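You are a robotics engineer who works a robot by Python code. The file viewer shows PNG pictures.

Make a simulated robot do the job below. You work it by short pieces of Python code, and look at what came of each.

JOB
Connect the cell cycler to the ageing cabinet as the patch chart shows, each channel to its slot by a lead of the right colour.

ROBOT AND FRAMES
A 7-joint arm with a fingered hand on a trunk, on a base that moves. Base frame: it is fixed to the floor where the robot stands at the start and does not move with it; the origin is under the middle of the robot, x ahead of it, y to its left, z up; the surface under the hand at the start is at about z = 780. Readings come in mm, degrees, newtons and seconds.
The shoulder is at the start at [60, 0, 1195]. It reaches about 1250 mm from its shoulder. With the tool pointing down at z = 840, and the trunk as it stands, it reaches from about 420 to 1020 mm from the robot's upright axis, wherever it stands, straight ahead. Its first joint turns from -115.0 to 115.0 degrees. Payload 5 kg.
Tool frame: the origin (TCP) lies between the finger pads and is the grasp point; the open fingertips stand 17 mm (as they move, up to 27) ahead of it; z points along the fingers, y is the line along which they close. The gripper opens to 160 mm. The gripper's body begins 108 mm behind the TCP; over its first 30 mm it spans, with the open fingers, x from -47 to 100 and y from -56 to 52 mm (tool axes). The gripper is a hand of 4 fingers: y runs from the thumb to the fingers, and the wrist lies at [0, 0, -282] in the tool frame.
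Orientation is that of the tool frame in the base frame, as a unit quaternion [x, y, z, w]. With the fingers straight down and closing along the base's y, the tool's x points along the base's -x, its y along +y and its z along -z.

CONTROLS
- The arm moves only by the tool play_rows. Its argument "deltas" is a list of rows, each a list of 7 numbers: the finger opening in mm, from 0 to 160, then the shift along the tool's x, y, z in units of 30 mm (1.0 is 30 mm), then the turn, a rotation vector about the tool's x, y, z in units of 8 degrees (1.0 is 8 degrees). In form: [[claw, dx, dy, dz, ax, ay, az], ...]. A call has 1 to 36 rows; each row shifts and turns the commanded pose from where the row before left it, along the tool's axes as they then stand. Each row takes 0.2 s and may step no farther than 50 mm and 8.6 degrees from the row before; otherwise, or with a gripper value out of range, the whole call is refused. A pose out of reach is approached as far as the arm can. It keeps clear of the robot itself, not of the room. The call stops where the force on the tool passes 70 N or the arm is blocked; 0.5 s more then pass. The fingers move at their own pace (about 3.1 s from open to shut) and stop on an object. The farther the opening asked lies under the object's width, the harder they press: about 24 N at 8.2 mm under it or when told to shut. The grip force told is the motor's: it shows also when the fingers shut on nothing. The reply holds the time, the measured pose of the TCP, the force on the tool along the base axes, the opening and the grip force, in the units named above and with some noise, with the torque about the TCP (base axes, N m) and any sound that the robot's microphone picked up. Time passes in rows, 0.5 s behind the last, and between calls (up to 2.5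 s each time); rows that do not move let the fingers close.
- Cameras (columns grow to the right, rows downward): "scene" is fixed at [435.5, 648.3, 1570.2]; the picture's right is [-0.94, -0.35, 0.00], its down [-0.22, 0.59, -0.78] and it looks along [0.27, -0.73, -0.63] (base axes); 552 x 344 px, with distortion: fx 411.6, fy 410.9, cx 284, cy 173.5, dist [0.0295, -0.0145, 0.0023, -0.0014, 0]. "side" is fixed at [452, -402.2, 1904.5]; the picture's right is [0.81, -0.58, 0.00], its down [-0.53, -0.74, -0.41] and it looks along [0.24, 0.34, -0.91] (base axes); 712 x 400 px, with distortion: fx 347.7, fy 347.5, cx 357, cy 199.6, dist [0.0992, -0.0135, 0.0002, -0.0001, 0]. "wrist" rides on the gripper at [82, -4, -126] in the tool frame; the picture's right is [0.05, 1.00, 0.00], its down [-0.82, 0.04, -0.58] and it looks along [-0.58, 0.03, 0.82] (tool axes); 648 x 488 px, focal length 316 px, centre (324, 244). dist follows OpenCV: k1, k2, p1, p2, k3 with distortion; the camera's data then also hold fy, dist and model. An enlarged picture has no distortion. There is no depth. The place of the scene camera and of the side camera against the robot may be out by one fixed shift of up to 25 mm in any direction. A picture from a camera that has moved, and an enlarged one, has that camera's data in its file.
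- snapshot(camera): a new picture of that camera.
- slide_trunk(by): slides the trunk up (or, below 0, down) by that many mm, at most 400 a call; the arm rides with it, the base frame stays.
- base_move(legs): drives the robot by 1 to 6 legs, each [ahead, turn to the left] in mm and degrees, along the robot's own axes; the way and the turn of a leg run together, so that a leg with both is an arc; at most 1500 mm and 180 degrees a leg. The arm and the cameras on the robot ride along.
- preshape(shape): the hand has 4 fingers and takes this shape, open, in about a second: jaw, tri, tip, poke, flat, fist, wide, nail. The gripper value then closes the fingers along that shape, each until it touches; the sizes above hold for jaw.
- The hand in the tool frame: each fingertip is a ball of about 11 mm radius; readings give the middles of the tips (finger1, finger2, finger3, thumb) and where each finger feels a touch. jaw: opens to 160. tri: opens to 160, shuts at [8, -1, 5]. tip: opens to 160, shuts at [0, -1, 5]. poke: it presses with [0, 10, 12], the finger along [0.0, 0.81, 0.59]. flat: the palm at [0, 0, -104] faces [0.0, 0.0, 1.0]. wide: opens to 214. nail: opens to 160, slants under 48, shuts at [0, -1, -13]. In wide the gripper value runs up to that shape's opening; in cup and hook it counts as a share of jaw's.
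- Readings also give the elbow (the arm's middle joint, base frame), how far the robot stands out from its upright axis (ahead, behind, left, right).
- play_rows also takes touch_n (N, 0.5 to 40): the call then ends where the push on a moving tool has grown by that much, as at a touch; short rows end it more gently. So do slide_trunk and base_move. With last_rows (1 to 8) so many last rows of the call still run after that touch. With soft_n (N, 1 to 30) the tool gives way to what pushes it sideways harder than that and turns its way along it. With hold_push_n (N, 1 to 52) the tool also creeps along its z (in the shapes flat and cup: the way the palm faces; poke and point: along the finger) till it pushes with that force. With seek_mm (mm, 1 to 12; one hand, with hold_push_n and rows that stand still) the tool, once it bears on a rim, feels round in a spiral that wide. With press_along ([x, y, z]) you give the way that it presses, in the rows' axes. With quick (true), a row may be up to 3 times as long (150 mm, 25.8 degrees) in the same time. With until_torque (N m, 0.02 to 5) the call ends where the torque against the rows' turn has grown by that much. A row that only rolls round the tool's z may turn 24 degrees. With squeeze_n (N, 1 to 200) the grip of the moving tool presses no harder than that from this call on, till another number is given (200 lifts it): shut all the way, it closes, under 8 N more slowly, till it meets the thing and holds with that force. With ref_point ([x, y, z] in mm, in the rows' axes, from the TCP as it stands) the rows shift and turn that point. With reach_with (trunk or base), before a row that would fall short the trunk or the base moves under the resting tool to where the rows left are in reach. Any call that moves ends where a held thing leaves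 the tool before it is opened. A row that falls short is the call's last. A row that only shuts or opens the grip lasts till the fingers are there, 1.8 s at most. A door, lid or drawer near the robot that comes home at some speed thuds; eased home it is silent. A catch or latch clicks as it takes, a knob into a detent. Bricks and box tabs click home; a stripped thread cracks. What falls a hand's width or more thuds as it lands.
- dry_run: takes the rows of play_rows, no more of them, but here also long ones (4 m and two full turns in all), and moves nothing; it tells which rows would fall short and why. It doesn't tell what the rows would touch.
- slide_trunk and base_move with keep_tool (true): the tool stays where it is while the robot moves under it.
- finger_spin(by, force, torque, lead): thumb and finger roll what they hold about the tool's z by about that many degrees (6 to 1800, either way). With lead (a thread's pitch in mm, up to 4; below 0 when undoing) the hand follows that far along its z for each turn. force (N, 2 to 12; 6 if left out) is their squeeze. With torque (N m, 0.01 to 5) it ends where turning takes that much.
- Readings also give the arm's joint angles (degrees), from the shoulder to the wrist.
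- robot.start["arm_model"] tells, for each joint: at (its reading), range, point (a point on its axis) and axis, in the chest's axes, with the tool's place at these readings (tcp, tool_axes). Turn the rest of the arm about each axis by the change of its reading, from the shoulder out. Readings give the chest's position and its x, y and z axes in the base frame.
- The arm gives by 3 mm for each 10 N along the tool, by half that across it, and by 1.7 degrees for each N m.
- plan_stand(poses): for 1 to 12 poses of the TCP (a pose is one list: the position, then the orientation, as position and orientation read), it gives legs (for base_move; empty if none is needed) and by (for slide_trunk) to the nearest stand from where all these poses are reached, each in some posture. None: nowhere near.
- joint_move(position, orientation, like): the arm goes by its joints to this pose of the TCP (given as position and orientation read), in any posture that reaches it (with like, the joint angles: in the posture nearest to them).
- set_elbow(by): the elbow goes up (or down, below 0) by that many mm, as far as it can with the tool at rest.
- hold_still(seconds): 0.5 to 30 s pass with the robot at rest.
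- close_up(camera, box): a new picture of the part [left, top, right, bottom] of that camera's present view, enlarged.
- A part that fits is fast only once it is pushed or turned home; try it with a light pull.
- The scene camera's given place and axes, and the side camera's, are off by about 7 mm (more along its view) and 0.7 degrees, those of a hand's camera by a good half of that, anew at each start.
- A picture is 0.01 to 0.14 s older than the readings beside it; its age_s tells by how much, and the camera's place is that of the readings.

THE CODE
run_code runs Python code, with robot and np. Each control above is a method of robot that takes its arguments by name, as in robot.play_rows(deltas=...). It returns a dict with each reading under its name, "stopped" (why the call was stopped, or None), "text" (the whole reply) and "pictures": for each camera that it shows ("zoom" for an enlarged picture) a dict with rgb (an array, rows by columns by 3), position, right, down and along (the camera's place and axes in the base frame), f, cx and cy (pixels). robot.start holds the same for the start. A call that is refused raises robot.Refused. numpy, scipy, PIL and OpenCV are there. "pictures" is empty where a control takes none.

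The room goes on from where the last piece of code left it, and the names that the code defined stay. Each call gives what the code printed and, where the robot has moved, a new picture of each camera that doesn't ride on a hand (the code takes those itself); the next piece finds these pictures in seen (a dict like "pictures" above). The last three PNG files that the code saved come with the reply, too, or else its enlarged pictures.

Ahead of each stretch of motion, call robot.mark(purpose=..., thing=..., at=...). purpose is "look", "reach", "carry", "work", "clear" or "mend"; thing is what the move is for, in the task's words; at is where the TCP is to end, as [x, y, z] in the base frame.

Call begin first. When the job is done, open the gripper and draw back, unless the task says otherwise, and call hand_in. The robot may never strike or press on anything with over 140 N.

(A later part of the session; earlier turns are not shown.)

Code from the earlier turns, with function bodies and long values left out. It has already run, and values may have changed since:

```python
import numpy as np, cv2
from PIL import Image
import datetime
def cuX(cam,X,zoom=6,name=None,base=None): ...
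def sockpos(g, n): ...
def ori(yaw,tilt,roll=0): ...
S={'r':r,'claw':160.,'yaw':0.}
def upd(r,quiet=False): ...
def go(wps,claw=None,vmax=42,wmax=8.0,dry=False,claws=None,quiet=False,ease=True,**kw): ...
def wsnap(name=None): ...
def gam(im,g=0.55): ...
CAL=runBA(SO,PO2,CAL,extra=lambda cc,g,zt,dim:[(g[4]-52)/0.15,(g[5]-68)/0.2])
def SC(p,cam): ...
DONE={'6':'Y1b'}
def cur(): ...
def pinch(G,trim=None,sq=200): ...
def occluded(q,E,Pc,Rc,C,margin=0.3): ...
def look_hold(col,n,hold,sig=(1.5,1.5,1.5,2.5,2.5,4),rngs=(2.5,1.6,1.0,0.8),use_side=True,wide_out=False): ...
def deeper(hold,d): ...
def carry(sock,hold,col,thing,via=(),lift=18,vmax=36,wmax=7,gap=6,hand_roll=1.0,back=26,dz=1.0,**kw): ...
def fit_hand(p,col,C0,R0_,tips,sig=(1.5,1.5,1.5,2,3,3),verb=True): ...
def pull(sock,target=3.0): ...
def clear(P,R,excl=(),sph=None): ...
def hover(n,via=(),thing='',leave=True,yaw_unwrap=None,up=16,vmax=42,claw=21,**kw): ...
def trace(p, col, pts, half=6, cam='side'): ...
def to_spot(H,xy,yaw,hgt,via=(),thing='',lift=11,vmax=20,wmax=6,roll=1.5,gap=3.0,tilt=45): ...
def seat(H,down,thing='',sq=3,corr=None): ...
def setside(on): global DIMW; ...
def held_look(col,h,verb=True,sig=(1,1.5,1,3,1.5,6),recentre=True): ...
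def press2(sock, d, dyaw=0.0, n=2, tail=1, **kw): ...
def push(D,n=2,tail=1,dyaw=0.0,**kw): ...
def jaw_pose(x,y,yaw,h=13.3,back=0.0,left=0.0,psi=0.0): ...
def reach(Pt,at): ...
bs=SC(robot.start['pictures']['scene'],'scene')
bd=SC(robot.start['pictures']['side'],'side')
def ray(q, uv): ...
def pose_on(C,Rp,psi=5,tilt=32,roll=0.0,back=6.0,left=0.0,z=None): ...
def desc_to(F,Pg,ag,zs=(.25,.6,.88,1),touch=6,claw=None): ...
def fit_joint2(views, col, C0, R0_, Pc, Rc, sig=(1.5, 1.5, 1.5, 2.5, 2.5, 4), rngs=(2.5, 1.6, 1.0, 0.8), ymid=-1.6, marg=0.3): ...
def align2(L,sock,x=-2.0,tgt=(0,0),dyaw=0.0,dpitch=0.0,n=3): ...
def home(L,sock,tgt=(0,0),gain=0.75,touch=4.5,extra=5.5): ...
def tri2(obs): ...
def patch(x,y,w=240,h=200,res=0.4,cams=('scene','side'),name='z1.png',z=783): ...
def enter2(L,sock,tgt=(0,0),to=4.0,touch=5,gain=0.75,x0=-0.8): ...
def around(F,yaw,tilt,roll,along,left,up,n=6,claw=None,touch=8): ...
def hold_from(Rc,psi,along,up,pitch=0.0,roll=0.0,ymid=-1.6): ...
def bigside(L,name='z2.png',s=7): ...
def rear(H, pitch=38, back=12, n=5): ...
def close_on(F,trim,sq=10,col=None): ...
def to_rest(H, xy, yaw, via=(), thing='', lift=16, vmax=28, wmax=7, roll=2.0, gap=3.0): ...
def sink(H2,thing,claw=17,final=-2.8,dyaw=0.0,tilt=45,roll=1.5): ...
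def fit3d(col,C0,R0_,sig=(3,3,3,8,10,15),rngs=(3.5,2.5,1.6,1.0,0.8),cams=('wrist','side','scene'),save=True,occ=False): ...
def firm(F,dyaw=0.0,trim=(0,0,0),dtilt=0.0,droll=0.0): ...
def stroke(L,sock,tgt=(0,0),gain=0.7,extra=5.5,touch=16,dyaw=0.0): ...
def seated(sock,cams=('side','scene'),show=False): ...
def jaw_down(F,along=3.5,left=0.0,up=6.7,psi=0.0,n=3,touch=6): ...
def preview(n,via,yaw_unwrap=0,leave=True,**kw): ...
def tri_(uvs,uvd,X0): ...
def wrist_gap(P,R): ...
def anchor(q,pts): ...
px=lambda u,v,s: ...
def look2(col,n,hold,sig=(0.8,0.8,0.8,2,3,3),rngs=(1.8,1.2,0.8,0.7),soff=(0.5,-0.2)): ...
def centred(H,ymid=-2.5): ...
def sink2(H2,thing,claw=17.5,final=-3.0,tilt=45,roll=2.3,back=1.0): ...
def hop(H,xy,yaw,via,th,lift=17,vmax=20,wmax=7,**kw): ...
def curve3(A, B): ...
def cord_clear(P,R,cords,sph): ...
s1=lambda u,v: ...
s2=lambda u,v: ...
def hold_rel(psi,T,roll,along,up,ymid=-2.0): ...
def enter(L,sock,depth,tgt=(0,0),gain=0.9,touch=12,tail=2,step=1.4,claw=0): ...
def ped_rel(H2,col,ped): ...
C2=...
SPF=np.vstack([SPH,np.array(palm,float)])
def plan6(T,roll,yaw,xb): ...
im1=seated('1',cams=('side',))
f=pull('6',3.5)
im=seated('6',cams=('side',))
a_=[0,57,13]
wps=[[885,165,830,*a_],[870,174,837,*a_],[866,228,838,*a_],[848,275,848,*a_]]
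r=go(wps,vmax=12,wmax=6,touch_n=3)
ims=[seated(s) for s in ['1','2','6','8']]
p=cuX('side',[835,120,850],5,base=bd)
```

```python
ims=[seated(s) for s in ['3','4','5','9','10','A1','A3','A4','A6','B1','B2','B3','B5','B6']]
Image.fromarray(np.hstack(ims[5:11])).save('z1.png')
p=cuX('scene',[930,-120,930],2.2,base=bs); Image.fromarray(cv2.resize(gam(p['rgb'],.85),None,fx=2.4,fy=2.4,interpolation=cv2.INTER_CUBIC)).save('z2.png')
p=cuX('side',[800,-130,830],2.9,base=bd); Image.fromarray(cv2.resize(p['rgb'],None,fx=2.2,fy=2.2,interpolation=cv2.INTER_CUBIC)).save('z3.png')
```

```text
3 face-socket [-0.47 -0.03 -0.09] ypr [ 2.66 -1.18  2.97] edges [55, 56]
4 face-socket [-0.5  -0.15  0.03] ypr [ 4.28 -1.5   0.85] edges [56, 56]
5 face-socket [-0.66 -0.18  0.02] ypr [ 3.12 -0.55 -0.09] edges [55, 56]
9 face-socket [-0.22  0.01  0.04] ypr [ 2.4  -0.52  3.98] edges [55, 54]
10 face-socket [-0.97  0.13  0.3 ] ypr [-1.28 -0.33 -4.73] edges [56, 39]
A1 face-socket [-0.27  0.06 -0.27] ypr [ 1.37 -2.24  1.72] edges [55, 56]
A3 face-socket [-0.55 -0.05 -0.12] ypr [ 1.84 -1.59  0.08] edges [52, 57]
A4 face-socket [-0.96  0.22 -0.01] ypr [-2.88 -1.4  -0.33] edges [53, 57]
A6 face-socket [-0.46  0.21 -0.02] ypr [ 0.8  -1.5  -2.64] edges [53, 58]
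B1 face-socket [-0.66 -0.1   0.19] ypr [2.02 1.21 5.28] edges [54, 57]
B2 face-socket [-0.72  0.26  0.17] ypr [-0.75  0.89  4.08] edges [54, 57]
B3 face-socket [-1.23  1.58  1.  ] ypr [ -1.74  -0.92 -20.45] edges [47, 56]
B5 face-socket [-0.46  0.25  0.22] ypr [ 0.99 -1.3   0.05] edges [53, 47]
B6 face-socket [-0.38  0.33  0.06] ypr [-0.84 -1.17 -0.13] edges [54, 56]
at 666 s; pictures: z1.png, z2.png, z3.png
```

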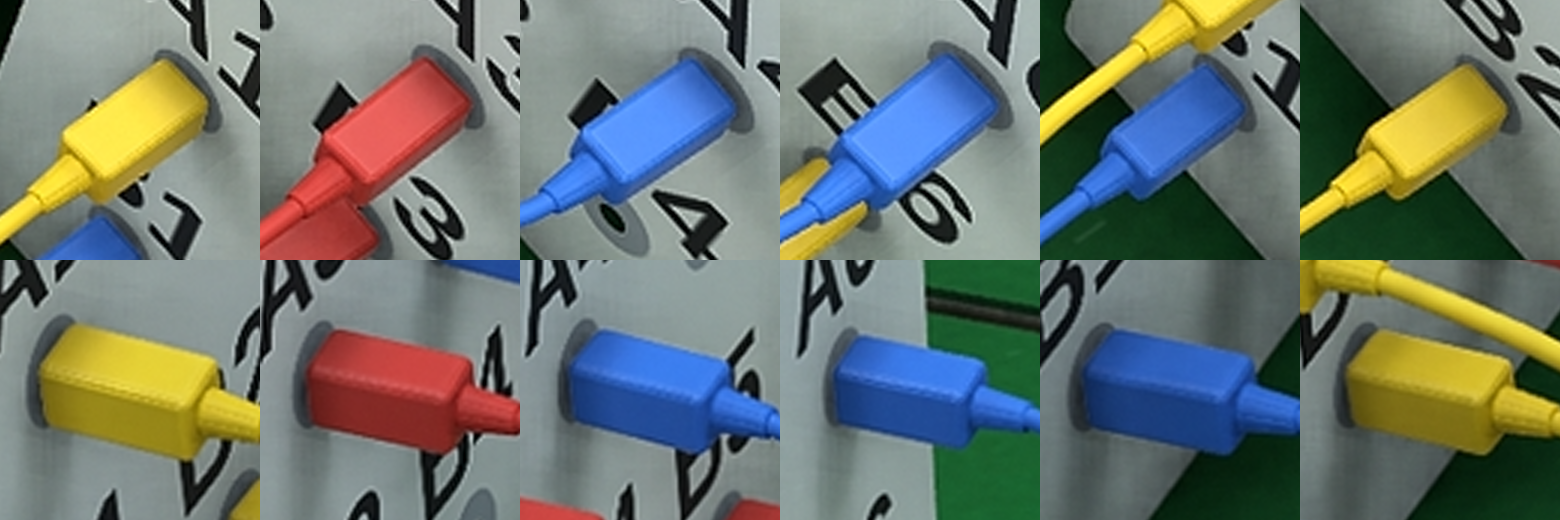

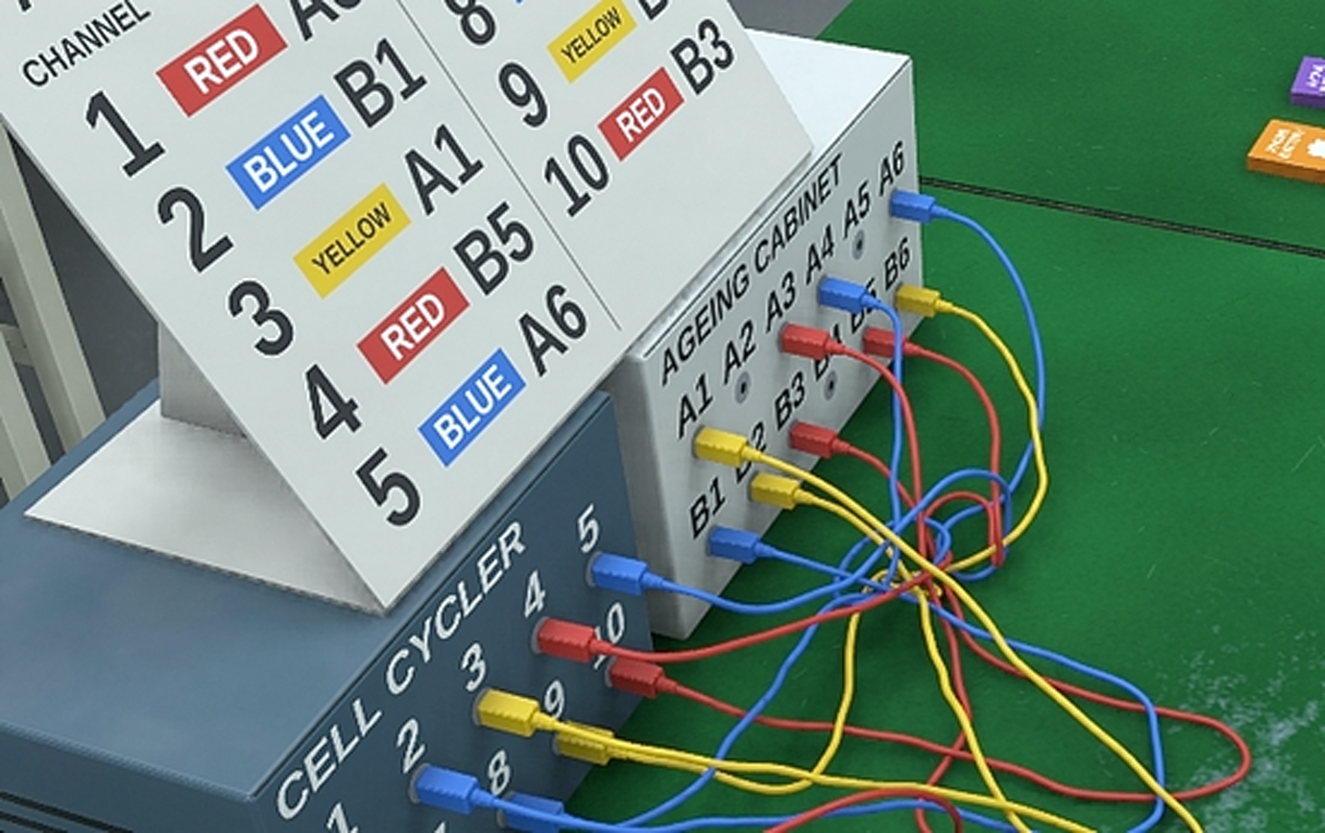

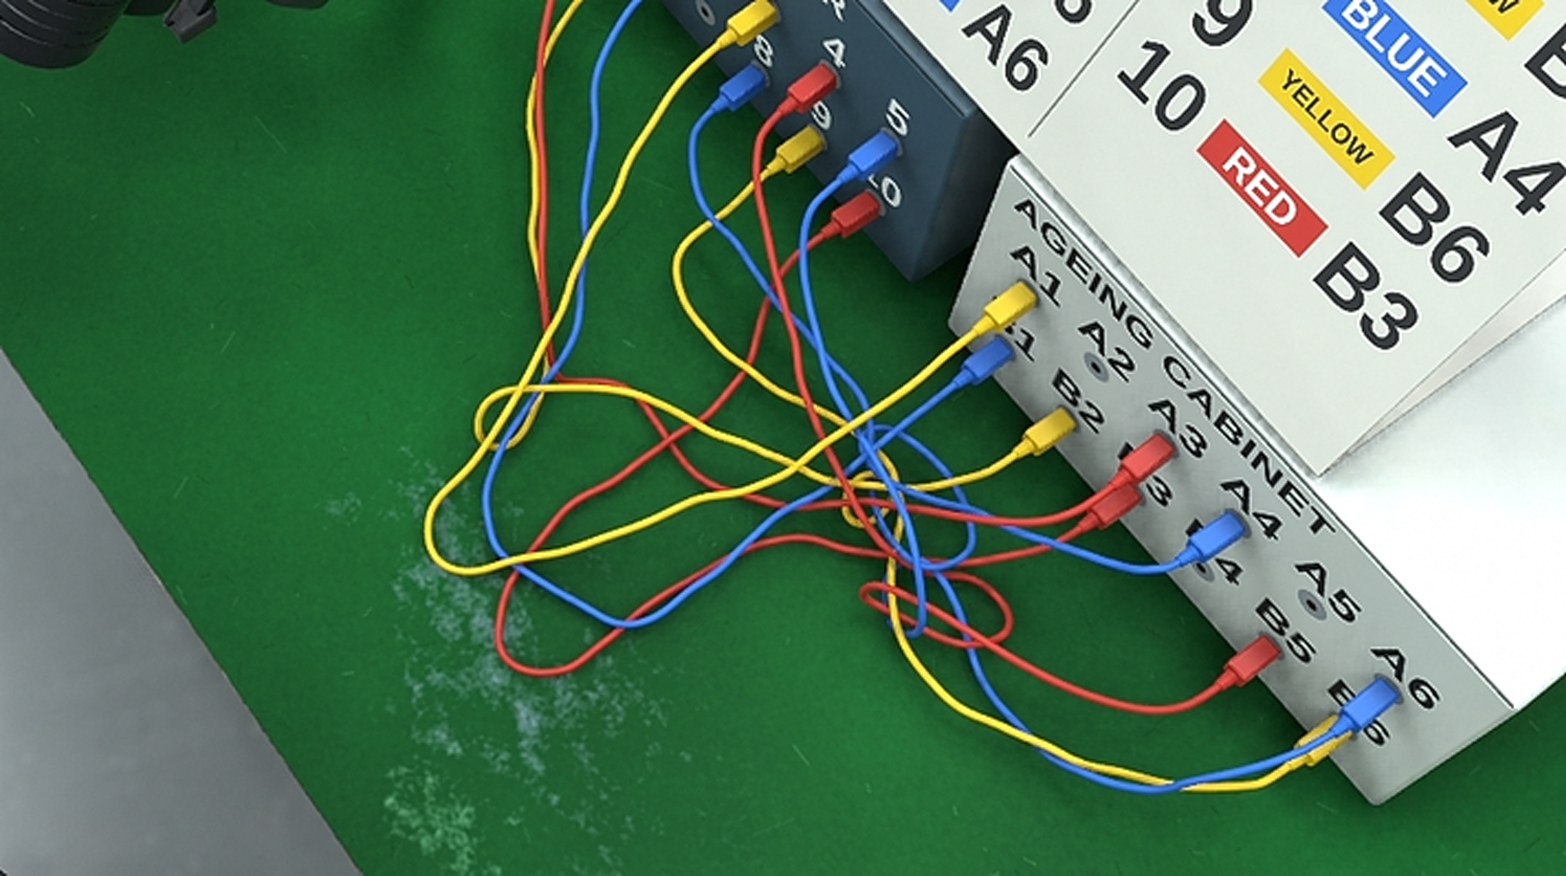

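```python
ims=[]
for s in ['B1','B2','B3','A3','A4','8','10','6','9']:
    im=seated(s,cams=('scene',),show=False)
    if s in ('B2','B3','A4'): ims.append(cv2.resize(im,None,fx=2,fy=2,interpolation=cv2.INTER_CUBIC))
Image.fromarray(np.hstack(ims)).save('z1.png')
ims=[cv2.resize(seated(s,cams=('side',)),None,fx=2,fy=2,interpolation=cv2.INTER_CUBIC) for s in ('8','9','B3')]
Image.fromarray(np.hstack(ims)).save('z2.png')
```

```text
B1 face-socket [-0.57 -0.62 -0.2 ] ypr [0.11 2.77 3.69] edges [56]
B2 face-socket [-0.46 -0.69 -0.62] ypr [-2.48  2.12  5.65] edges [57]
B3 face-socket [-0.22 -0.31 -0.56] ypr [-2.77 -0.02  5.03] edges [57]
A3 face-socket [-0.65 -0.21 -0.16] ypr [-0.55  0.09  0.55] edges [57]
A4 face-socket [-0.66 -0.55 -0.58] ypr [-3.79 -0.59 -0.31] edges [57]
8 face-socket [-1.62 -0.52 -0.07] ypr [ 2.1   2.4  -4.49] edges [57]
10 face-socket [-0.7  -0.61 -0.37] ypr [-2.67  0.71 -5.85] edges [39]
6 face-socket [-0.18 -0.19 -0.98] ypr [-3.81  1.67 -0.72] edges [56]
9 face-socket [-0.18 -0.37 -0.3 ] ypr [-0.05  1.85 -9.19] edges [56]
8 face-socket [-1.02  0.09 -0.82] ypr [5.28 1.07 0.67] edges [56]
9 face-socket [-0.09  0.29 -0.74] ypr [3.38 2.26 3.47] edges [55]
B3 face-socket [0.56 2.04 1.18] ypr [ -0.71  -2.78 -26.44] edges [51]
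at 666 s; pictures: z1.png, z2.png
```

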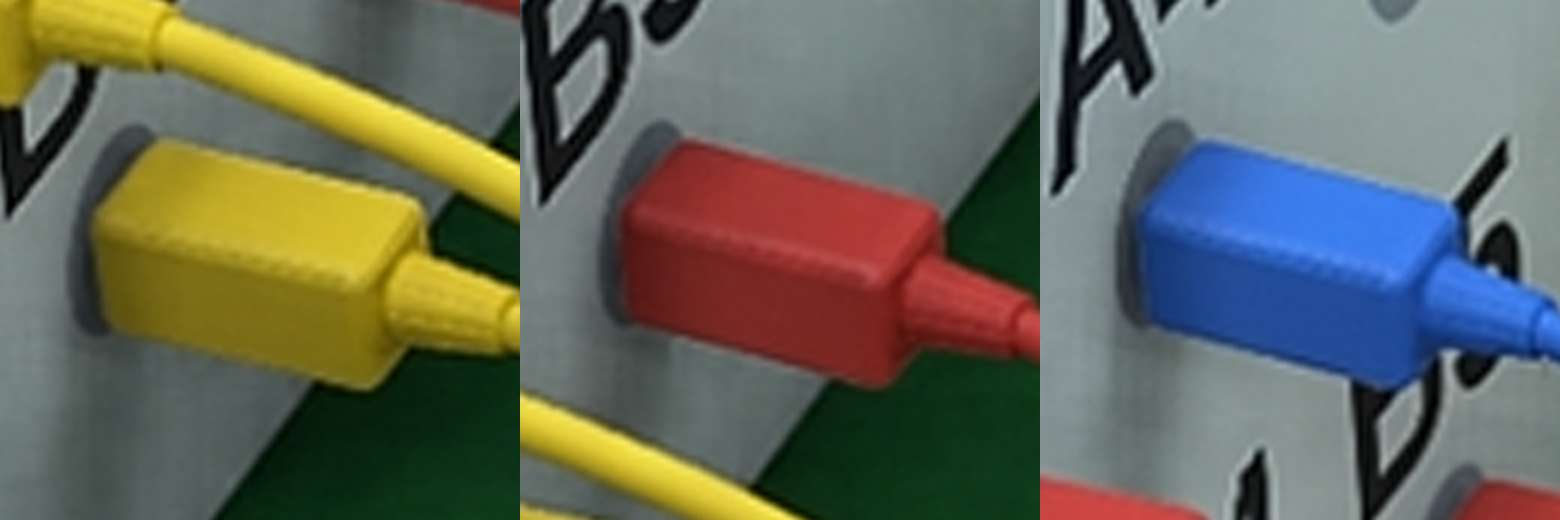

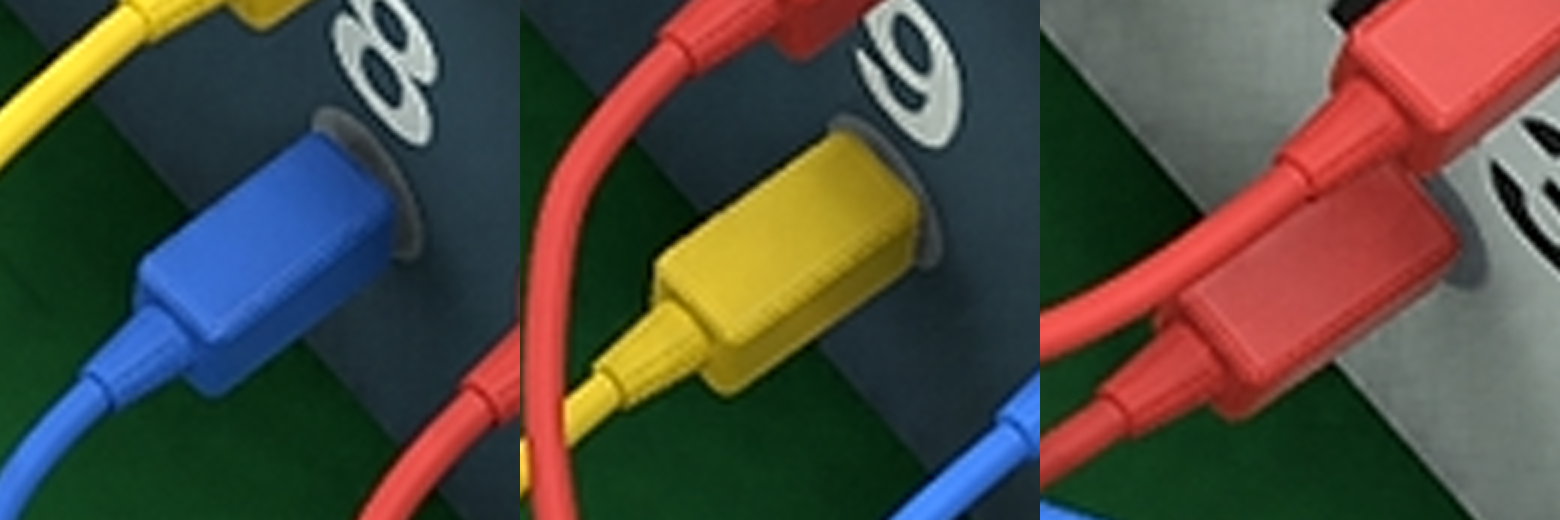

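```python
pA=cuX('scene',[835,60,850],4.6,base=bs); pB=cuX('side',[835,55,850],5.2,base=bd); qA=SC(pA,'scene'); qB=SC(pB,'side')
Image.fromarray(cv2.resize(gam(pA['rgb'],.8),None,fx=2,fy=2,interpolation=cv2.INTER_CUBIC)).save('z1.png')
Image.fromarray(cv2.resize(pB['rgb'],None,fx=2,fy=2,interpolation=cv2.INTER_CUBIC)).save('z2.png')
```

```text
at 666 s; pictures: z1.png, z2.png
```

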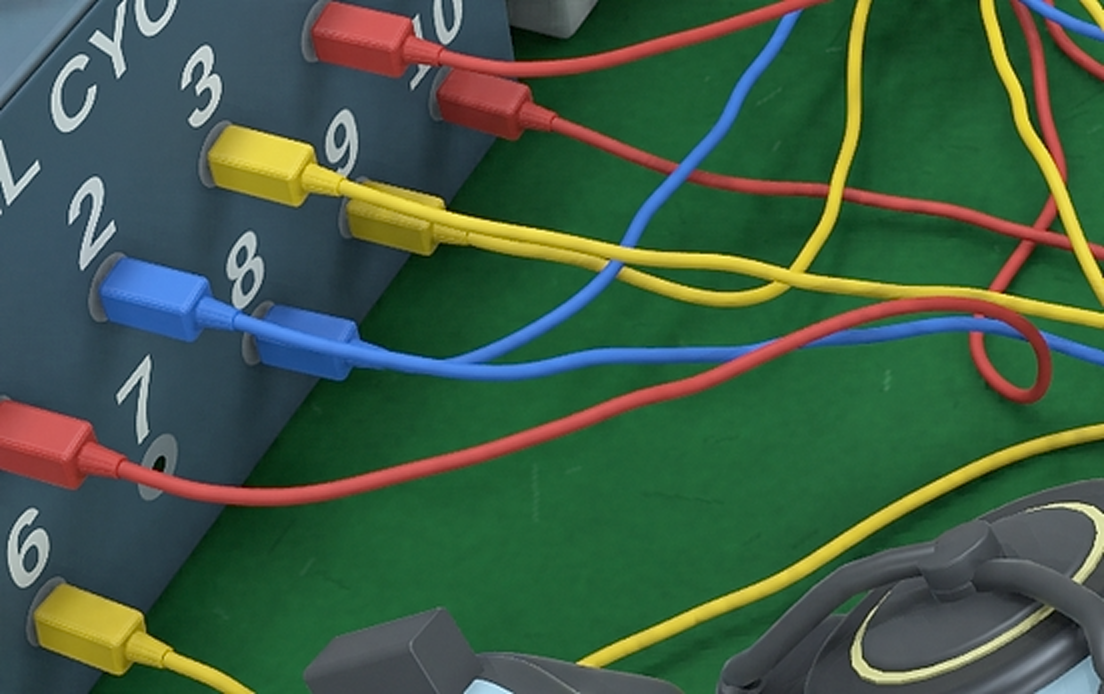

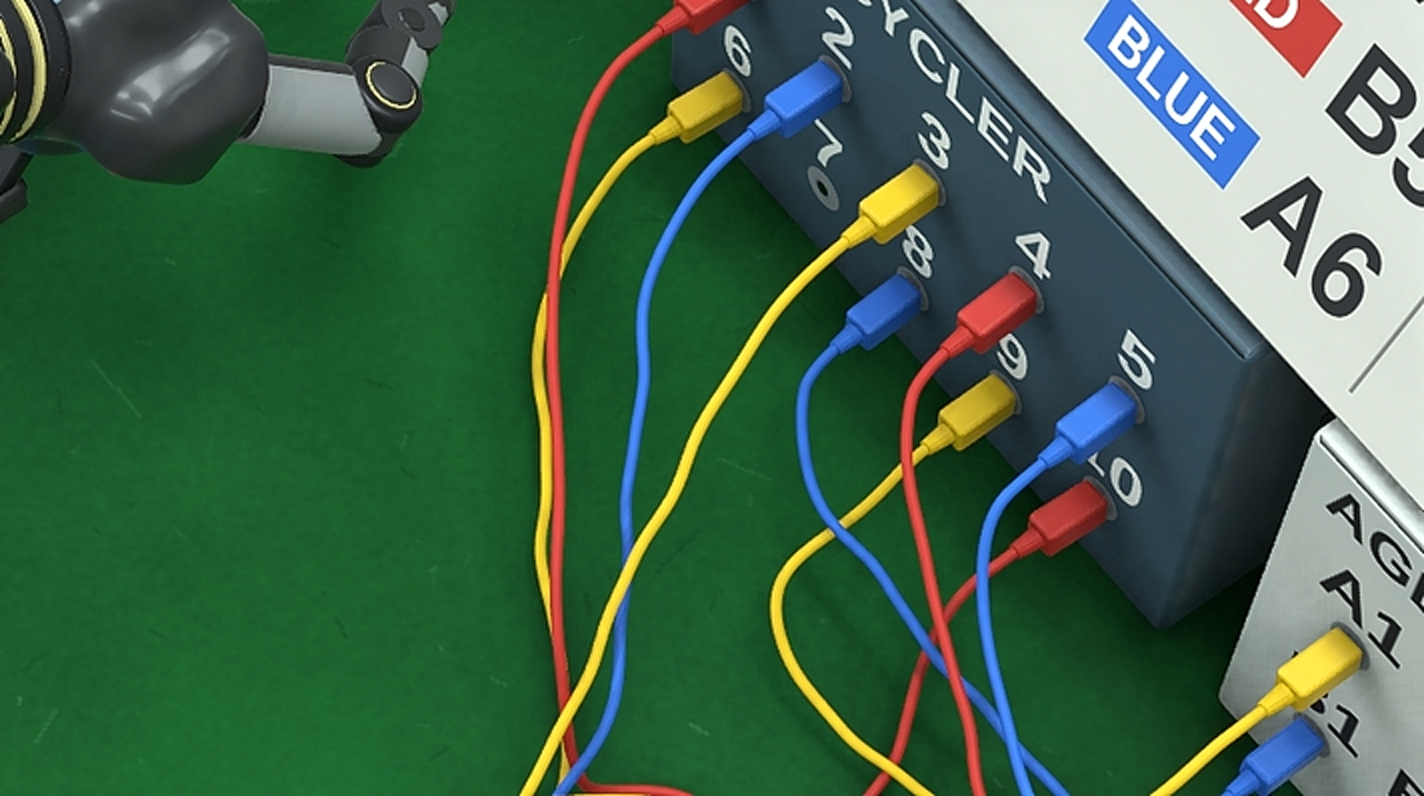

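```python
print(cur())
s8=sockpos(CAL['g'],8) if 8 in DONE else sockpos(CAL['g'],'8'); print(s8, DONE)
pA=cuX('scene',s8+[-40,0,20],3,base=bs); pB=cuX('side',s8+[-40,0,20],4,base=bd)
Image.fromarray(cv2.resize(gam(pA['rgb'],.75),None,fx=2,fy=2,interpolation=cv2.INTER_CUBIC)).save('z1.png')
Image.fromarray(cv2.resize(gam(pB['rgb'],.75),None,fx=2,fy=2,interpolation=cv2.INTER_CUBIC)).save('z2.png')
wp=wsnap(); Image.fromarray(cv2.resize(gam(wp['rgb'],.75),None,fx=2,fy=2,interpolation=cv2.INTER_CUBIC)).save('z3.png')
```

```text
(array([844. , 275.3, 846.8]), array([[-0.55, -0.  ,  0.84],
       [ 0.18,  0.98,  0.12],
       [-0.82,  0.22, -0.53]]), array([ 0.11, 56.96, 12.48]))
[928.33  61.19 822.74] {'6': 'Y1b', '10': 'R2a', 'B3': 'R2b', '9': 'Y2b', '8': 'Bl2b', 'B2': 'Y1a', 'B6': 'Y2a', 'B5': 'R3b', 'A6': 'Bl3a', 'A4': 'Bl2a', 'B1': 'Bl1b', 'A3': 'R1a', 'A1': 'Y3a', '5': 'Bl3b', '4': 'R3a', '3': 'Y3b', '2': 'Bl1a', '1': 'R1b'}
at 666 s; pictures: z1.png, z2.png, z3.png
```

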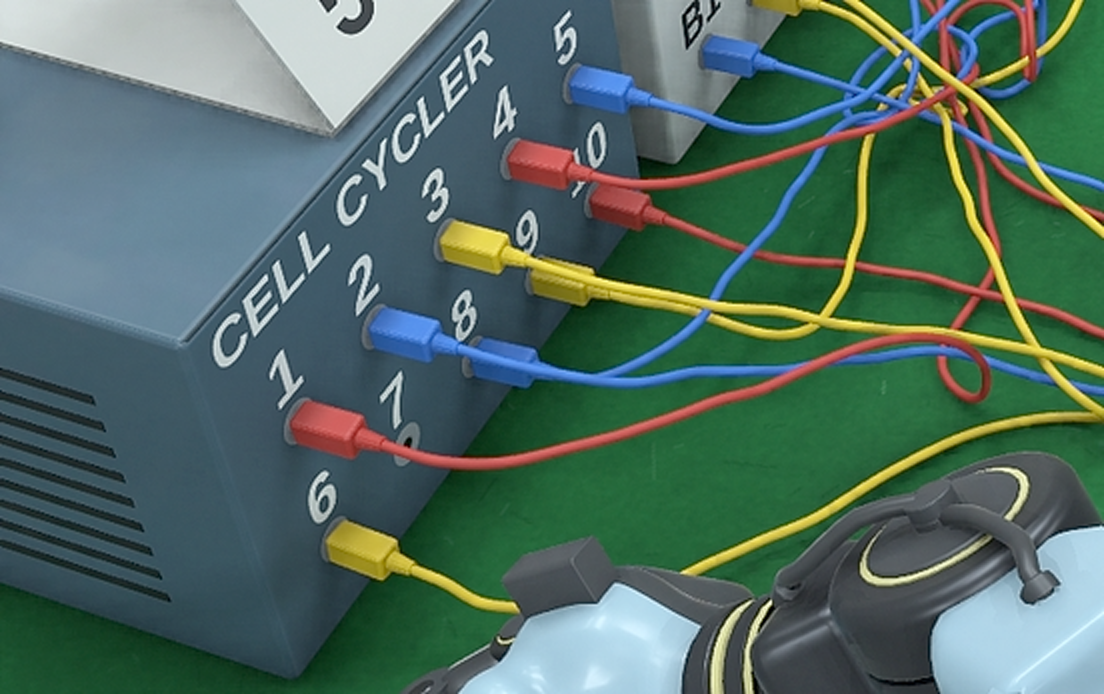

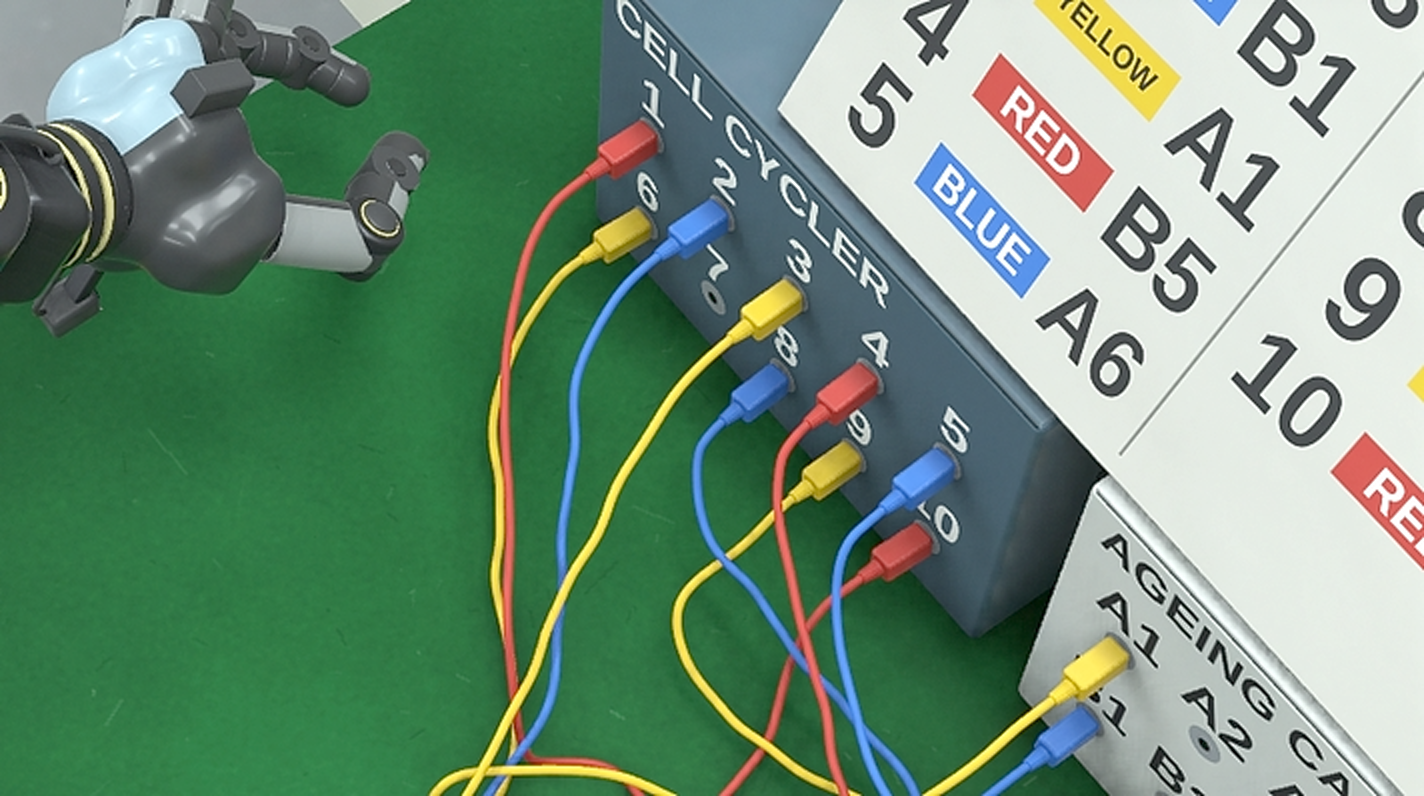

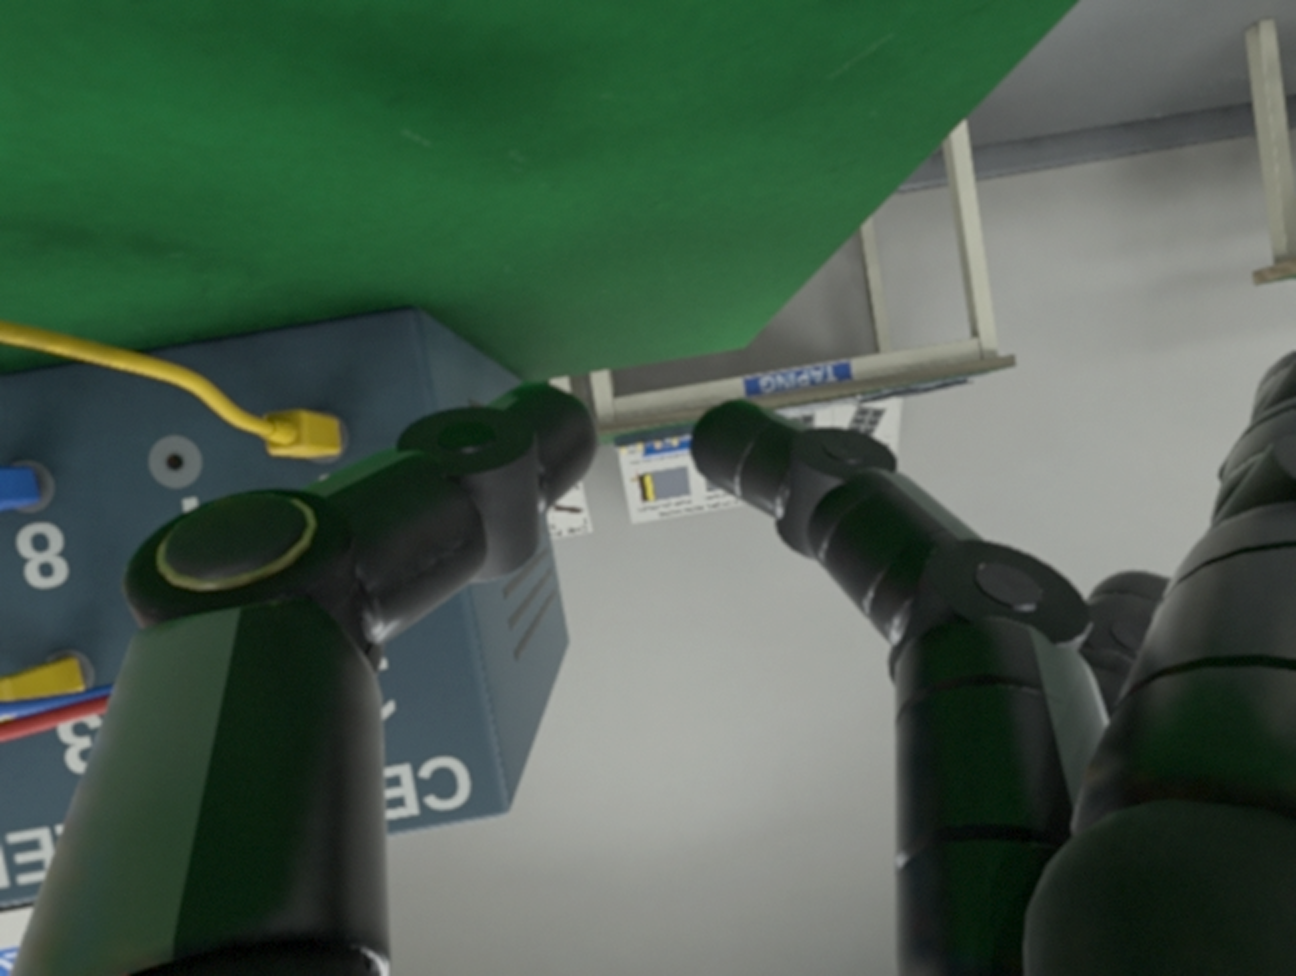

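```python
print(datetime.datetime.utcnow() if hasattr(datetime,'datetime') else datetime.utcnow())
print(SPF.shape); np.set_printoptions(precision=1,suppress=True,linewidth=200); print(SPF)
print({k:np.round(v) for k,v in C2.items()})
for s in ['8','8','10','A4']: _=seated(s)
```

```text
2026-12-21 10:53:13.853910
(35, 4)
[[   0.   -23.     4.    13. ]
 [   0.   -41.   -22.    17. ]
 [   0.   -68.   -58.    20. ]
 [   0.    21.     6.    11. ]
 [   0.    38.   -16.    15. ]
 [   0.    62.   -50.    17. ]
 [  30.   124.   -14.    11. ]
 [ -30.   124.   -14.    11. ]
 [  36.9  136.   -11.     2. ]
 [ -36.9  136.   -11.     2. ]
 [  30.   110.   -36.    15. ]
 [ -30.   110.   -36.    15. ]
 [  30.    88.   -66.    17. ]
 [ -30.    88.   -66.    17. ]
 [  85.    -4.  -122.    20. ]
 [ -25.   -34.  -126.    22. ]
 [ -25.   -34.  -160.    22. ]
 [ -25.     0.  -126.    22. ]
 [ -25.     0.  -160.    22. ]
 [ -25.    30.  -126.    22. ]
 [ -25.    30.  -160.    22. ]
 [  25.   -34.  -126.    22. ]
 [  25.   -34.  -160.    22. ]
 [  25.     0.  -126.    22. ]
 [  25.     0.  -160.    22. ]
 [  25.    30.  -126.    22. ]
 [  25.    30.  -160.    22. ]
 [   0.   -50.   -90.    24. ]
 [   0.   -32.    -9.    14. ]
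 [   0.   -55.   -40.    17. ]
 [   0.    50.   -33.    15. ]
 [   0.    55.   -80.    18. ]
 [  30.    70.   -95.    18. ]
 [ -30.    70.   -95.    18. ]
 [  62.    -4.  -120.    12. ]]
{'R1': array([[891., 165., 890.],
       [867., 162., 886.],
       [843., 155., 880.],
       [820., 140., 870.],
       [797., 118., 855.],
       [778.,  85., 835.],
       [758.,  45., 812.],
       [735.,   0., 790.]]), 'Bl1': array([[892., 113., 890.],
       [870., 110., 885.],
       [847., 102., 876.],
       [828.,  88., 865.],
       [808.,  65., 850.],
       [785.,  35., 832.],
       [745.,   5., 810.]]), 'Y1': array([[890., 164., 819.],
       [874., 161., 812.],
       [854., 152., 804.],
       [831., 134., 798.],
       [814., 113., 794.],
       [795.,  75., 786.],
       [745.,   5., 784.]]), 'Y3l': array([[615., -55., 784.],
       [620., -40., 786.],
       [633., -30., 792.],
       [656., -28., 802.],
       [692., -18., 818.],
       [735.,  -1., 838.],
       [778.,  22., 858.],
       [835.,  47., 878.],
       [891.,  61., 891.]])}
8 face-socket [-1.3 -0.3  0.1] ypr [ 4.6 -0.4  0.3] edges [55, 56]
8 face-socket [-1.2 -0.4  0. ] ypr [ 4.5 -0.1 -0.3] edges [56, 56]
10 face-socket [-1.   0.1  0.3] ypr [-1.2 -0.5 -3. ] edges [56, 39]
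A4 face-socket [-1.   0.3  0. ] ypr [-2.6 -1.5 -0.7] edges [53, 57]
at 666 s; pictures: 2229_zoom.png, 2230_zoom.png, 2231_zoom.png
```

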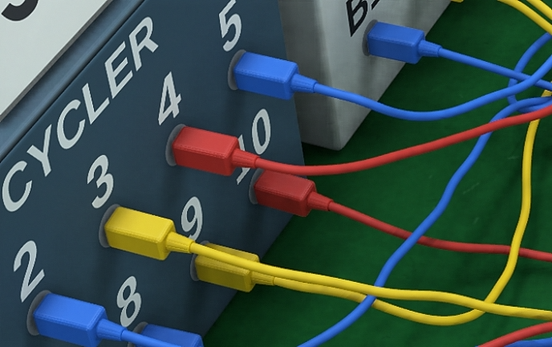

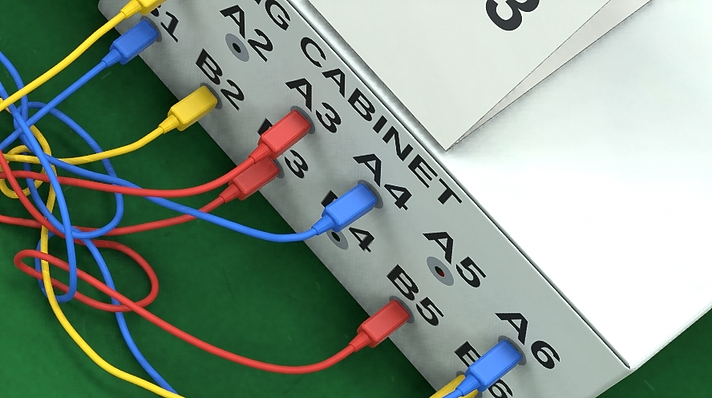

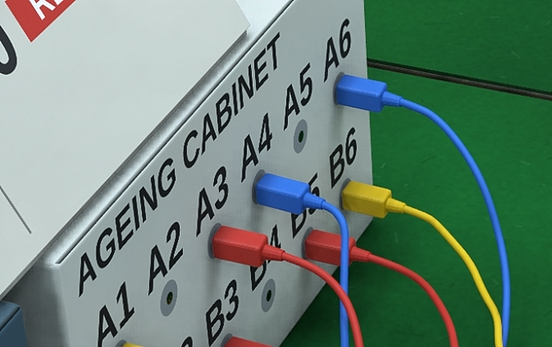

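```python
qA=SC(pA,'scene'); qB=SC(pB,'side')
def c3(A,B):
    B=np.array(B,float); t=np.linspace(0,len(B)-1,160); Bs=np.stack([np.interp(t,np.arange(len(B)),B[:,j]) for j in (0,1)],1); out=[]
    f=lambda p:(np.array(p,float)-0.5)/2
    for a_ in A:
        c=[tri2([(qA,f(a_)),(qB,f(b_))]) for b_ in Bs]; k=int(np.argmin([x[1][0] for x in c])); out.append(c[k][0]); print('  ',c[k][0].round(0),c[k][1])
    return np.array(out)
C8={}
print('R1'); C8['R1']=c3([(385,443),(440,462),(500,461),(600,443),(700,407),(800,372),(860,347),(920,338)],[(590,175),(555,203),(528,245),(516,300),(508,380),(505,470),(507,570),(512,660),(520,740),(530,762)])
print('Bl1'); C8['Bl1']=c3([(465,350),(530,368),(600,381),(660,380),(740,371),(850,366),(940,352),(1000,368)],[(657,257),(620,285),(592,330),(576,385),(574,450),(565,520),(560,600),(556,680),(540,735),(510,770)])
print('Y3'); C8['Y3']=c3([(528,262),(600,282),(700,302),(800,318),(900,330),(1000,345),(1100,368)],[(730,337),(695,365),(660,415),(628,470),(605,525),(570,585),(540,660),(510,725),(470,790)])
print('R3'); C8['R3']=c3([(595,176),(650,184),(720,174),(800,155),(880,125),(950,92)],[(810,425),(787,450),(778,500),(785,560),(800,620),(820,690),(835,780)])
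print('8'); C8['c8']=c3([(560,372),(610,374),(660,352),(705,312),(740,260),(790,190),(830,140)],[(725,417),(703,445),(697,490),(710,540),(750,590),(790,650),(850,715),(910,785)])
print('9'); C8['c9']=c3([(612,292),(680,310),(740,330),(790,333),(830,312),(855,260),(865,160)],[(790,500),(750,535),(710,570),(682,600),(680,640),(710,700),(770,750),(830,790)])
```

```text
R1
   [891. 163. 891.] [0.09, 0.09]
   [870. 161. 887.] [0.09, 0.09]
   [850. 152. 885.] [0.04, 0.04]
   [823. 126. 878.] [0.21, 0.21]
   [798.  95. 876.] [0.14, 0.14]
   [772.  60. 870.] [0.24, 0.24]
   [757.  38. 868.] [0.04, 0.04]
   [742.  14. 855.] [0.11, 0.11]
Bl1
   [889. 112. 890.] [0.17, 0.17]
   [863. 108. 886.] [0.29, 0.29]
   [840.  96. 876.] [0.13, 0.13]
   [824.  81. 867.] [0.17, 0.17]
   [803.  55. 854.] [0.17, 0.17]
   [772.  20. 833.] [0.34, 0.34]
   [745. -10. 823.] [0.31, 0.31]
   [722. -20. 811.] [0.24, 0.24]
Y3
   [891.  60. 890.] [0.08, 0.08]
   [862.  56. 884.] [0.18, 0.18]
   [825.  42. 873.] [0.16, 0.16]
   [791.  24. 859.] [0.12, 0.12]
   [755.   5. 846.] [0.3, 0.3]
   [719. -14. 832.] [0.07, 0.07]
   [686. -25. 823.] [6.84, 6.84]
R3
   [892.   5. 889.] [0.08, 0.08]
   [872.  -4. 883.] [0.05, 0.05]
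   [853. -30. 872.] [0.12, 0.12]
   [838. -73. 852.] [0.13, 0.13]
   [ 818. -113.  843.] [0.09, 0.09]
   [ 798. -125.  864.] [10.02, 10.02]
8
   [889.  57. 824.] [0.12, 0.12]
   [871.  48. 819.] [0.12, 0.12]
   [858.  29. 820.] [0.14, 0.14]
   [850.   2. 821.] [0.03, 0.03]
   [846. -25. 829.] [0.04, 0.04]
   [839. -62. 840.] [0.0, 0.0]
   [ 849. -122.  817.] [0.04, 0.04]
9
   [891.   8. 823.] [0.56, 0.56]
   [861.   4. 820.] [0.17, 0.17]
   [834.   1. 814.] [0.06, 0.06]
   [817. -11. 807.] [0.14, 0.14]
   [823. -58. 773.] [0.01, 0.01]
   [803. -49. 821.] [0.01, 0.01]
   [789. -41. 891.] [0.07, 0.07]
at 666 s; pictures: none, as the robot has not moved
```

```python
C8['Y3']=C8['Y3'][:6]; C8['R3']=C8['R3'][:5]; C8['c9']=C8['c9'][:4]; C8['Y1']=C2['Y1']
def dens(c,n=80):
    t=np.linspace(0,len(c)-1,n); return np.stack([np.interp(t,np.arange(len(c)),c[:,j]) for j in range(3)],1)
CD={k:dens(v) for k,v in C8.items()}
def clr(P,R,sph=SPF,skip=('c8',)):
    X=P+sph[:,:3]@R.T; o={}
    for k,cc in CD.items():
        if k in skip: continue
        d=np.linalg.norm(X[:,None]-cc[None],axis=2).min(1)-sph[:,3]-2.2; o[k]=(round(float(d.min()),1),int(d.argmin()))
    o['mat']=(round(float((X[:,2]-sph[:,3]).min()-CAL['zt']),1),int((X[:,2]-sph[:,3]).argmin()))
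    c=clear(P,R,('8',),sph)[0]; o['box '+c[1]]=(c[0],c[2])
    return o
S8=sockpos(CAL['g'],'8')
res=[]
for xo in (-19.6,-23,-37):
  res=[]
  for T in range(30,80,5):
    for ro in range(-20,65,5):
        for yw in range(-20,45,5):
            R=ori(yw,T,ro); pin=S8+[xo,-1.5,0]; Pg=pin-R@[0,-1.2,5]
            o=clr(Pg,R); res.append((min(v[0] for v in o.values()),T,ro,yw,o))
  res.sort(key=lambda x:-x[0]); print(xo)
  for x in res[:6]: print(x)
  for x in [x for x in res if abs(x[3]-4.5)<6 and x[2]<=30][:4]: print('   ',x)
```

```text
-19.6
(-5.4, 45, 45, 0, {'R1': (1.7, 14), 'Bl1': (-0.2, 14), 'Y3': (-5.2, 34), 'R3': (-5.4, 15), 'c9': (-3.4, 29), 'Y1': (35.3, 14), 'mat': (5.9, 2), 'box 9': (-4.2, 1)})
(-5.9, 45, 45, -5, {'R1': (4.3, 6), 'Bl1': (1.1, 34), 'Y3': (-5.9, 23), 'R3': (2.8, 15), 'c9': (-5.1, 29), 'Y1': (36.7, 14), 'mat': (5.9, 2), 'box cycler': (-4.9, 7)})
(-6.9, 45, 50, -5, {'R1': (7.1, 14), 'Bl1': (-1.3, 34), 'Y3': (-6.9, 23), 'R3': (-0.2, 15), 'c9': (-3.6, 27), 'Y1': (34.6, 14), 'mat': (-0.9, 2), 'box cycler': (-4.0, 7)})
(-7.2, 50, 40, 5, {'R1': (-4.7, 6), 'Bl1': (-4.8, 34), 'Y3': (-2.9, 34), 'R3': (-2.6, 15), 'c9': (-4.6, 29), 'Y1': (27.0, 14), 'mat': (9.7, 2), 'box 9': (-7.2, 1)})
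(-7.5, 45, -5, 40, {'R1': (-6.4, 13), 'Bl1': (-4.3, 31), 'Y3': (5.1, 31), 'R3': (-7.5, 27), 'c9': (17.4, 1), 'Y1': (9.8, 6), 'mat': (11.9, 6), 'box cycler': (-7.3, 1)})
(-7.6, 45, 0, 35, {'R1': (-6.9, 11), 'Bl1': (-6.7, 5), 'Y3': (7.3, 31), 'R3': (-7.6, 27), 'c9': (12.8, 1), 'Y1': (15.7, 6), 'mat': (22.8, 6), 'box cycler': (-5.5, 0)})
    (-8.5, 30, 0, 10, {'R1': (-8.1, 12), 'Bl1': (-8.5, 31), 'Y3': (14.3, 14), 'R3': (-5.3, 2), 'c9': (8.4, 1), 'Y1': (15.2, 6), 'mat': (29.5, 0), 'box 1': (-2.6, 11)})
    (-9.6, 30, 0, 5, {'R1': (-6.2, 12), 'Bl1': (-9.2, 31), 'Y3': (19.4, 14), 'R3': (-9.6, 2), 'c9': (7.5, 1), 'Y1': (13.2, 6), 'mat': (29.5, 0), 'box 1': (-4.0, 11)})
    (-9.7, 35, 0, 10, {'R1': (-9.7, 32), 'Bl1': (-9.2, 31), 'Y3': (6.5, 14), 'R3': (-6.0, 27), 'c9': (6.5, 1), 'Y1': (13.7, 6), 'mat': (29.0, 6), 'box 9': (-1.2, 1)})
    (-9.8, 40, -15, 0, {'R1': (-8.3, 14), 'Bl1': (8.5, 31), 'Y3': (5.8, 27), 'R3': (-9.8, 2), 'c9': (15.8, 28), 'Y1': (-2.5, 10), 'mat': (-7.0, 8), 'box cycler': (-2.3, 7)})
-23
(-3.9, 45, 45, 0, {'R1': (0.9, 14), 'Bl1': (1.5, 34), 'Y3': (-3.9, 34), 'R3': (-2.6, 15), 'c9': (-3.9, 29), 'Y1': (35.7, 14), 'mat': (5.9, 2), 'box 9': (-3.3, 1)})
(-5.1, 50, 45, 5, {'R1': (5.2, 6), 'Bl1': (-5.1, 34), 'Y3': (-2.4, 34), 'R3': (-4.6, 15), 'c9': (-1.4, 29), 'Y1': (26.3, 14), 'mat': (3.0, 2), 'box 9': (-3.0, 1)})
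(-5.5, 45, 45, -5, {'R1': (4.8, 6), 'Bl1': (3.5, 34), 'Y3': (-5.5, 23), 'R3': (5.9, 15), 'c9': (-5.5, 29), 'Y1': (37.7, 14), 'mat': (5.9, 2), 'box cycler': (-1.5, 7)})
(-5.8, 40, 50, -5, {'R1': (-4.2, 14), 'Bl1': (4.8, 14), 'Y3': (-4.2, 34), 'R3': (-5.8, 15), 'c9': (-1.6, 29), 'Y1': (41.9, 14), 'mat': (1.5, 2), 'box cycler': (-3.6, 7)})
(-6.3, 40, 45, -5, {'R1': (-5.9, 14), 'Bl1': (6.8, 14), 'Y3': (-0.8, 34), 'R3': (-0.9, 15), 'c9': (-6.3, 29), 'Y1': (44.9, 14), 'mat': (8.5, 2), 'box cycler': (-4.5, 7)})
(-6.7, 50, 40, 5, {'R1': (-4.4, 6), 'Bl1': (-3.2, 34), 'Y3': (-3.0, 23), 'R3': (0.2, 15), 'c9': (-5.1, 29), 'Y1': (27.5, 14), 'mat': (9.7, 2), 'box 9': (-6.7, 1)})
    (-8.1, 30, 0, 10, {'R1': (-8.1, 12), 'Bl1': (-7.0, 31), 'Y3': (15.8, 14), 'R3': (-7.0, 2), 'c9': (7.2, 1), 'Y1': (17.0, 6), 'mat': (29.5, 0), 'box 1': (-0.7, 11)})
    (-8.3, 40, -15, 0, {'R1': (-8.3, 33), 'Bl1': (9.2, 31), 'Y3': (5.9, 27), 'R3': (-8.2, 2), 'c9': (15.1, 28), 'Y1': (-1.3, 10), 'mat': (-7.0, 8), 'box 6': (1.0, 11)})
    (-8.5, 50, 0, 10, {'R1': (-7.8, 25), 'Bl1': (-8.5, 31), 'Y3': (2.1, 14), 'R3': (-6.0, 2), 'c9': (0.2, 1), 'Y1': (11.8, 6), 'mat': (19.8, 6), 'box 9': (-2.3, 1)})
    (-8.6, 35, -15, 0, {'R1': (-6.6, 14), 'Bl1': (7.1, 31), 'Y3': (8.9, 27), 'R3': (-8.6, 2), 'c9': (15.8, 28), 'Y1': (-0.8, 10), 'mat': (-3.7, 8), 'box 1': (-1.9, 13)})
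-37
(-1.7, 45, 50, 0, {'R1': (1.6, 34), 'Bl1': (6.9, 34), 'Y3': (-1.4, 23), 'R3': (6.1, 15), 'c9': (-1.7, 29), 'Y1': (36.7, 14), 'mat': (-0.9, 2), 'box 9': (8.5, 1)})
(-4.0, 40, 50, -5, {'R1': (-2.8, 14), 'Bl1': (12.0, 34), 'Y3': (-0.8, 30), 'R3': (7.0, 15), 'c9': (-4.0, 29), 'Y1': (44.8, 14), 'mat': (1.5, 2), 'box 9': (9.5, 1)})
(-4.3, 35, 0, -5, {'R1': (-3.8, 32), 'Bl1': (-0.4, 31), 'Y3': (12.3, 27), 'R3': (-3.4, 2), 'c9': (9.1, 1), 'Y1': (15.7, 6), 'mat': (29.0, 6), 'box 1': (-4.3, 11)})
(-4.3, 50, 45, 5, {'R1': (5.2, 34), 'Bl1': (3.2, 34), 'Y3': (-4.3, 23), 'R3': (8.3, 15), 'c9': (-3.5, 29), 'Y1': (29.5, 14), 'mat': (3.0, 2), 'box 9': (5.1, 1)})
(-4.3, 50, 50, 5, {'R1': (7.0, 34), 'Bl1': (0.9, 34), 'Y3': (-4.3, 23), 'R3': (5.1, 15), 'c9': (-2.8, 27), 'Y1': (28.2, 14), 'mat': (-3.5, 2), 'box 9': (7.7, 1)})
(-4.8, 30, -15, -5, {'R1': (-4.8, 33), 'Bl1': (10.3, 31), 'Y3': (11.3, 27), 'R3': (2.7, 2), 'c9': (16.9, 0), 'Y1': (5.1, 10), 'mat': (-0.4, 6), 'box 1': (-3.1, 13)})
    (-5.5, 40, 0, 0, {'R1': (-4.3, 13), 'Bl1': (1.0, 31), 'Y3': (12.6, 27), 'R3': (-5.5, 2), 'c9': (6.9, 1), 'Y1': (17.0, 6), 'mat': (25.9, 6), 'box 1': (-0.5, 11)})
    (-7.0, 30, -15, 0, {'R1': (-7.0, 31), 'Bl1': (9.3, 31), 'Y3': (12.7, 27), 'R3': (-1.9, 2), 'c9': (16.5, 28), 'Y1': (7.0, 10), 'mat': (-0.4, 6), 'box 1': (-0.5, 13)})
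    (-7.5, 45, 0, 0, {'R1': (-7.5, 13), 'Bl1': (2.3, 31), 'Y3': (8.2, 27), 'R3': (-1.4, 2), 'c9': (5.8, 1), 'Y1': (16.1, 6), 'mat': (22.8, 6), 'box 1': (1.3, 11)})
    (-7.9, 50, 15, 0, {'R1': (-4.0, 11), 'Bl1': (-6.8, 5), 'Y3': (-0.5, 21), 'R3': (10.7, 2), 'c9': (-5.2, 1), 'Y1': (29.7, 6), 'mat': (23.6, 0), 'box 1': (-7.9, 7)})
at 666 s; pictures: none, as the robot has not moved
```

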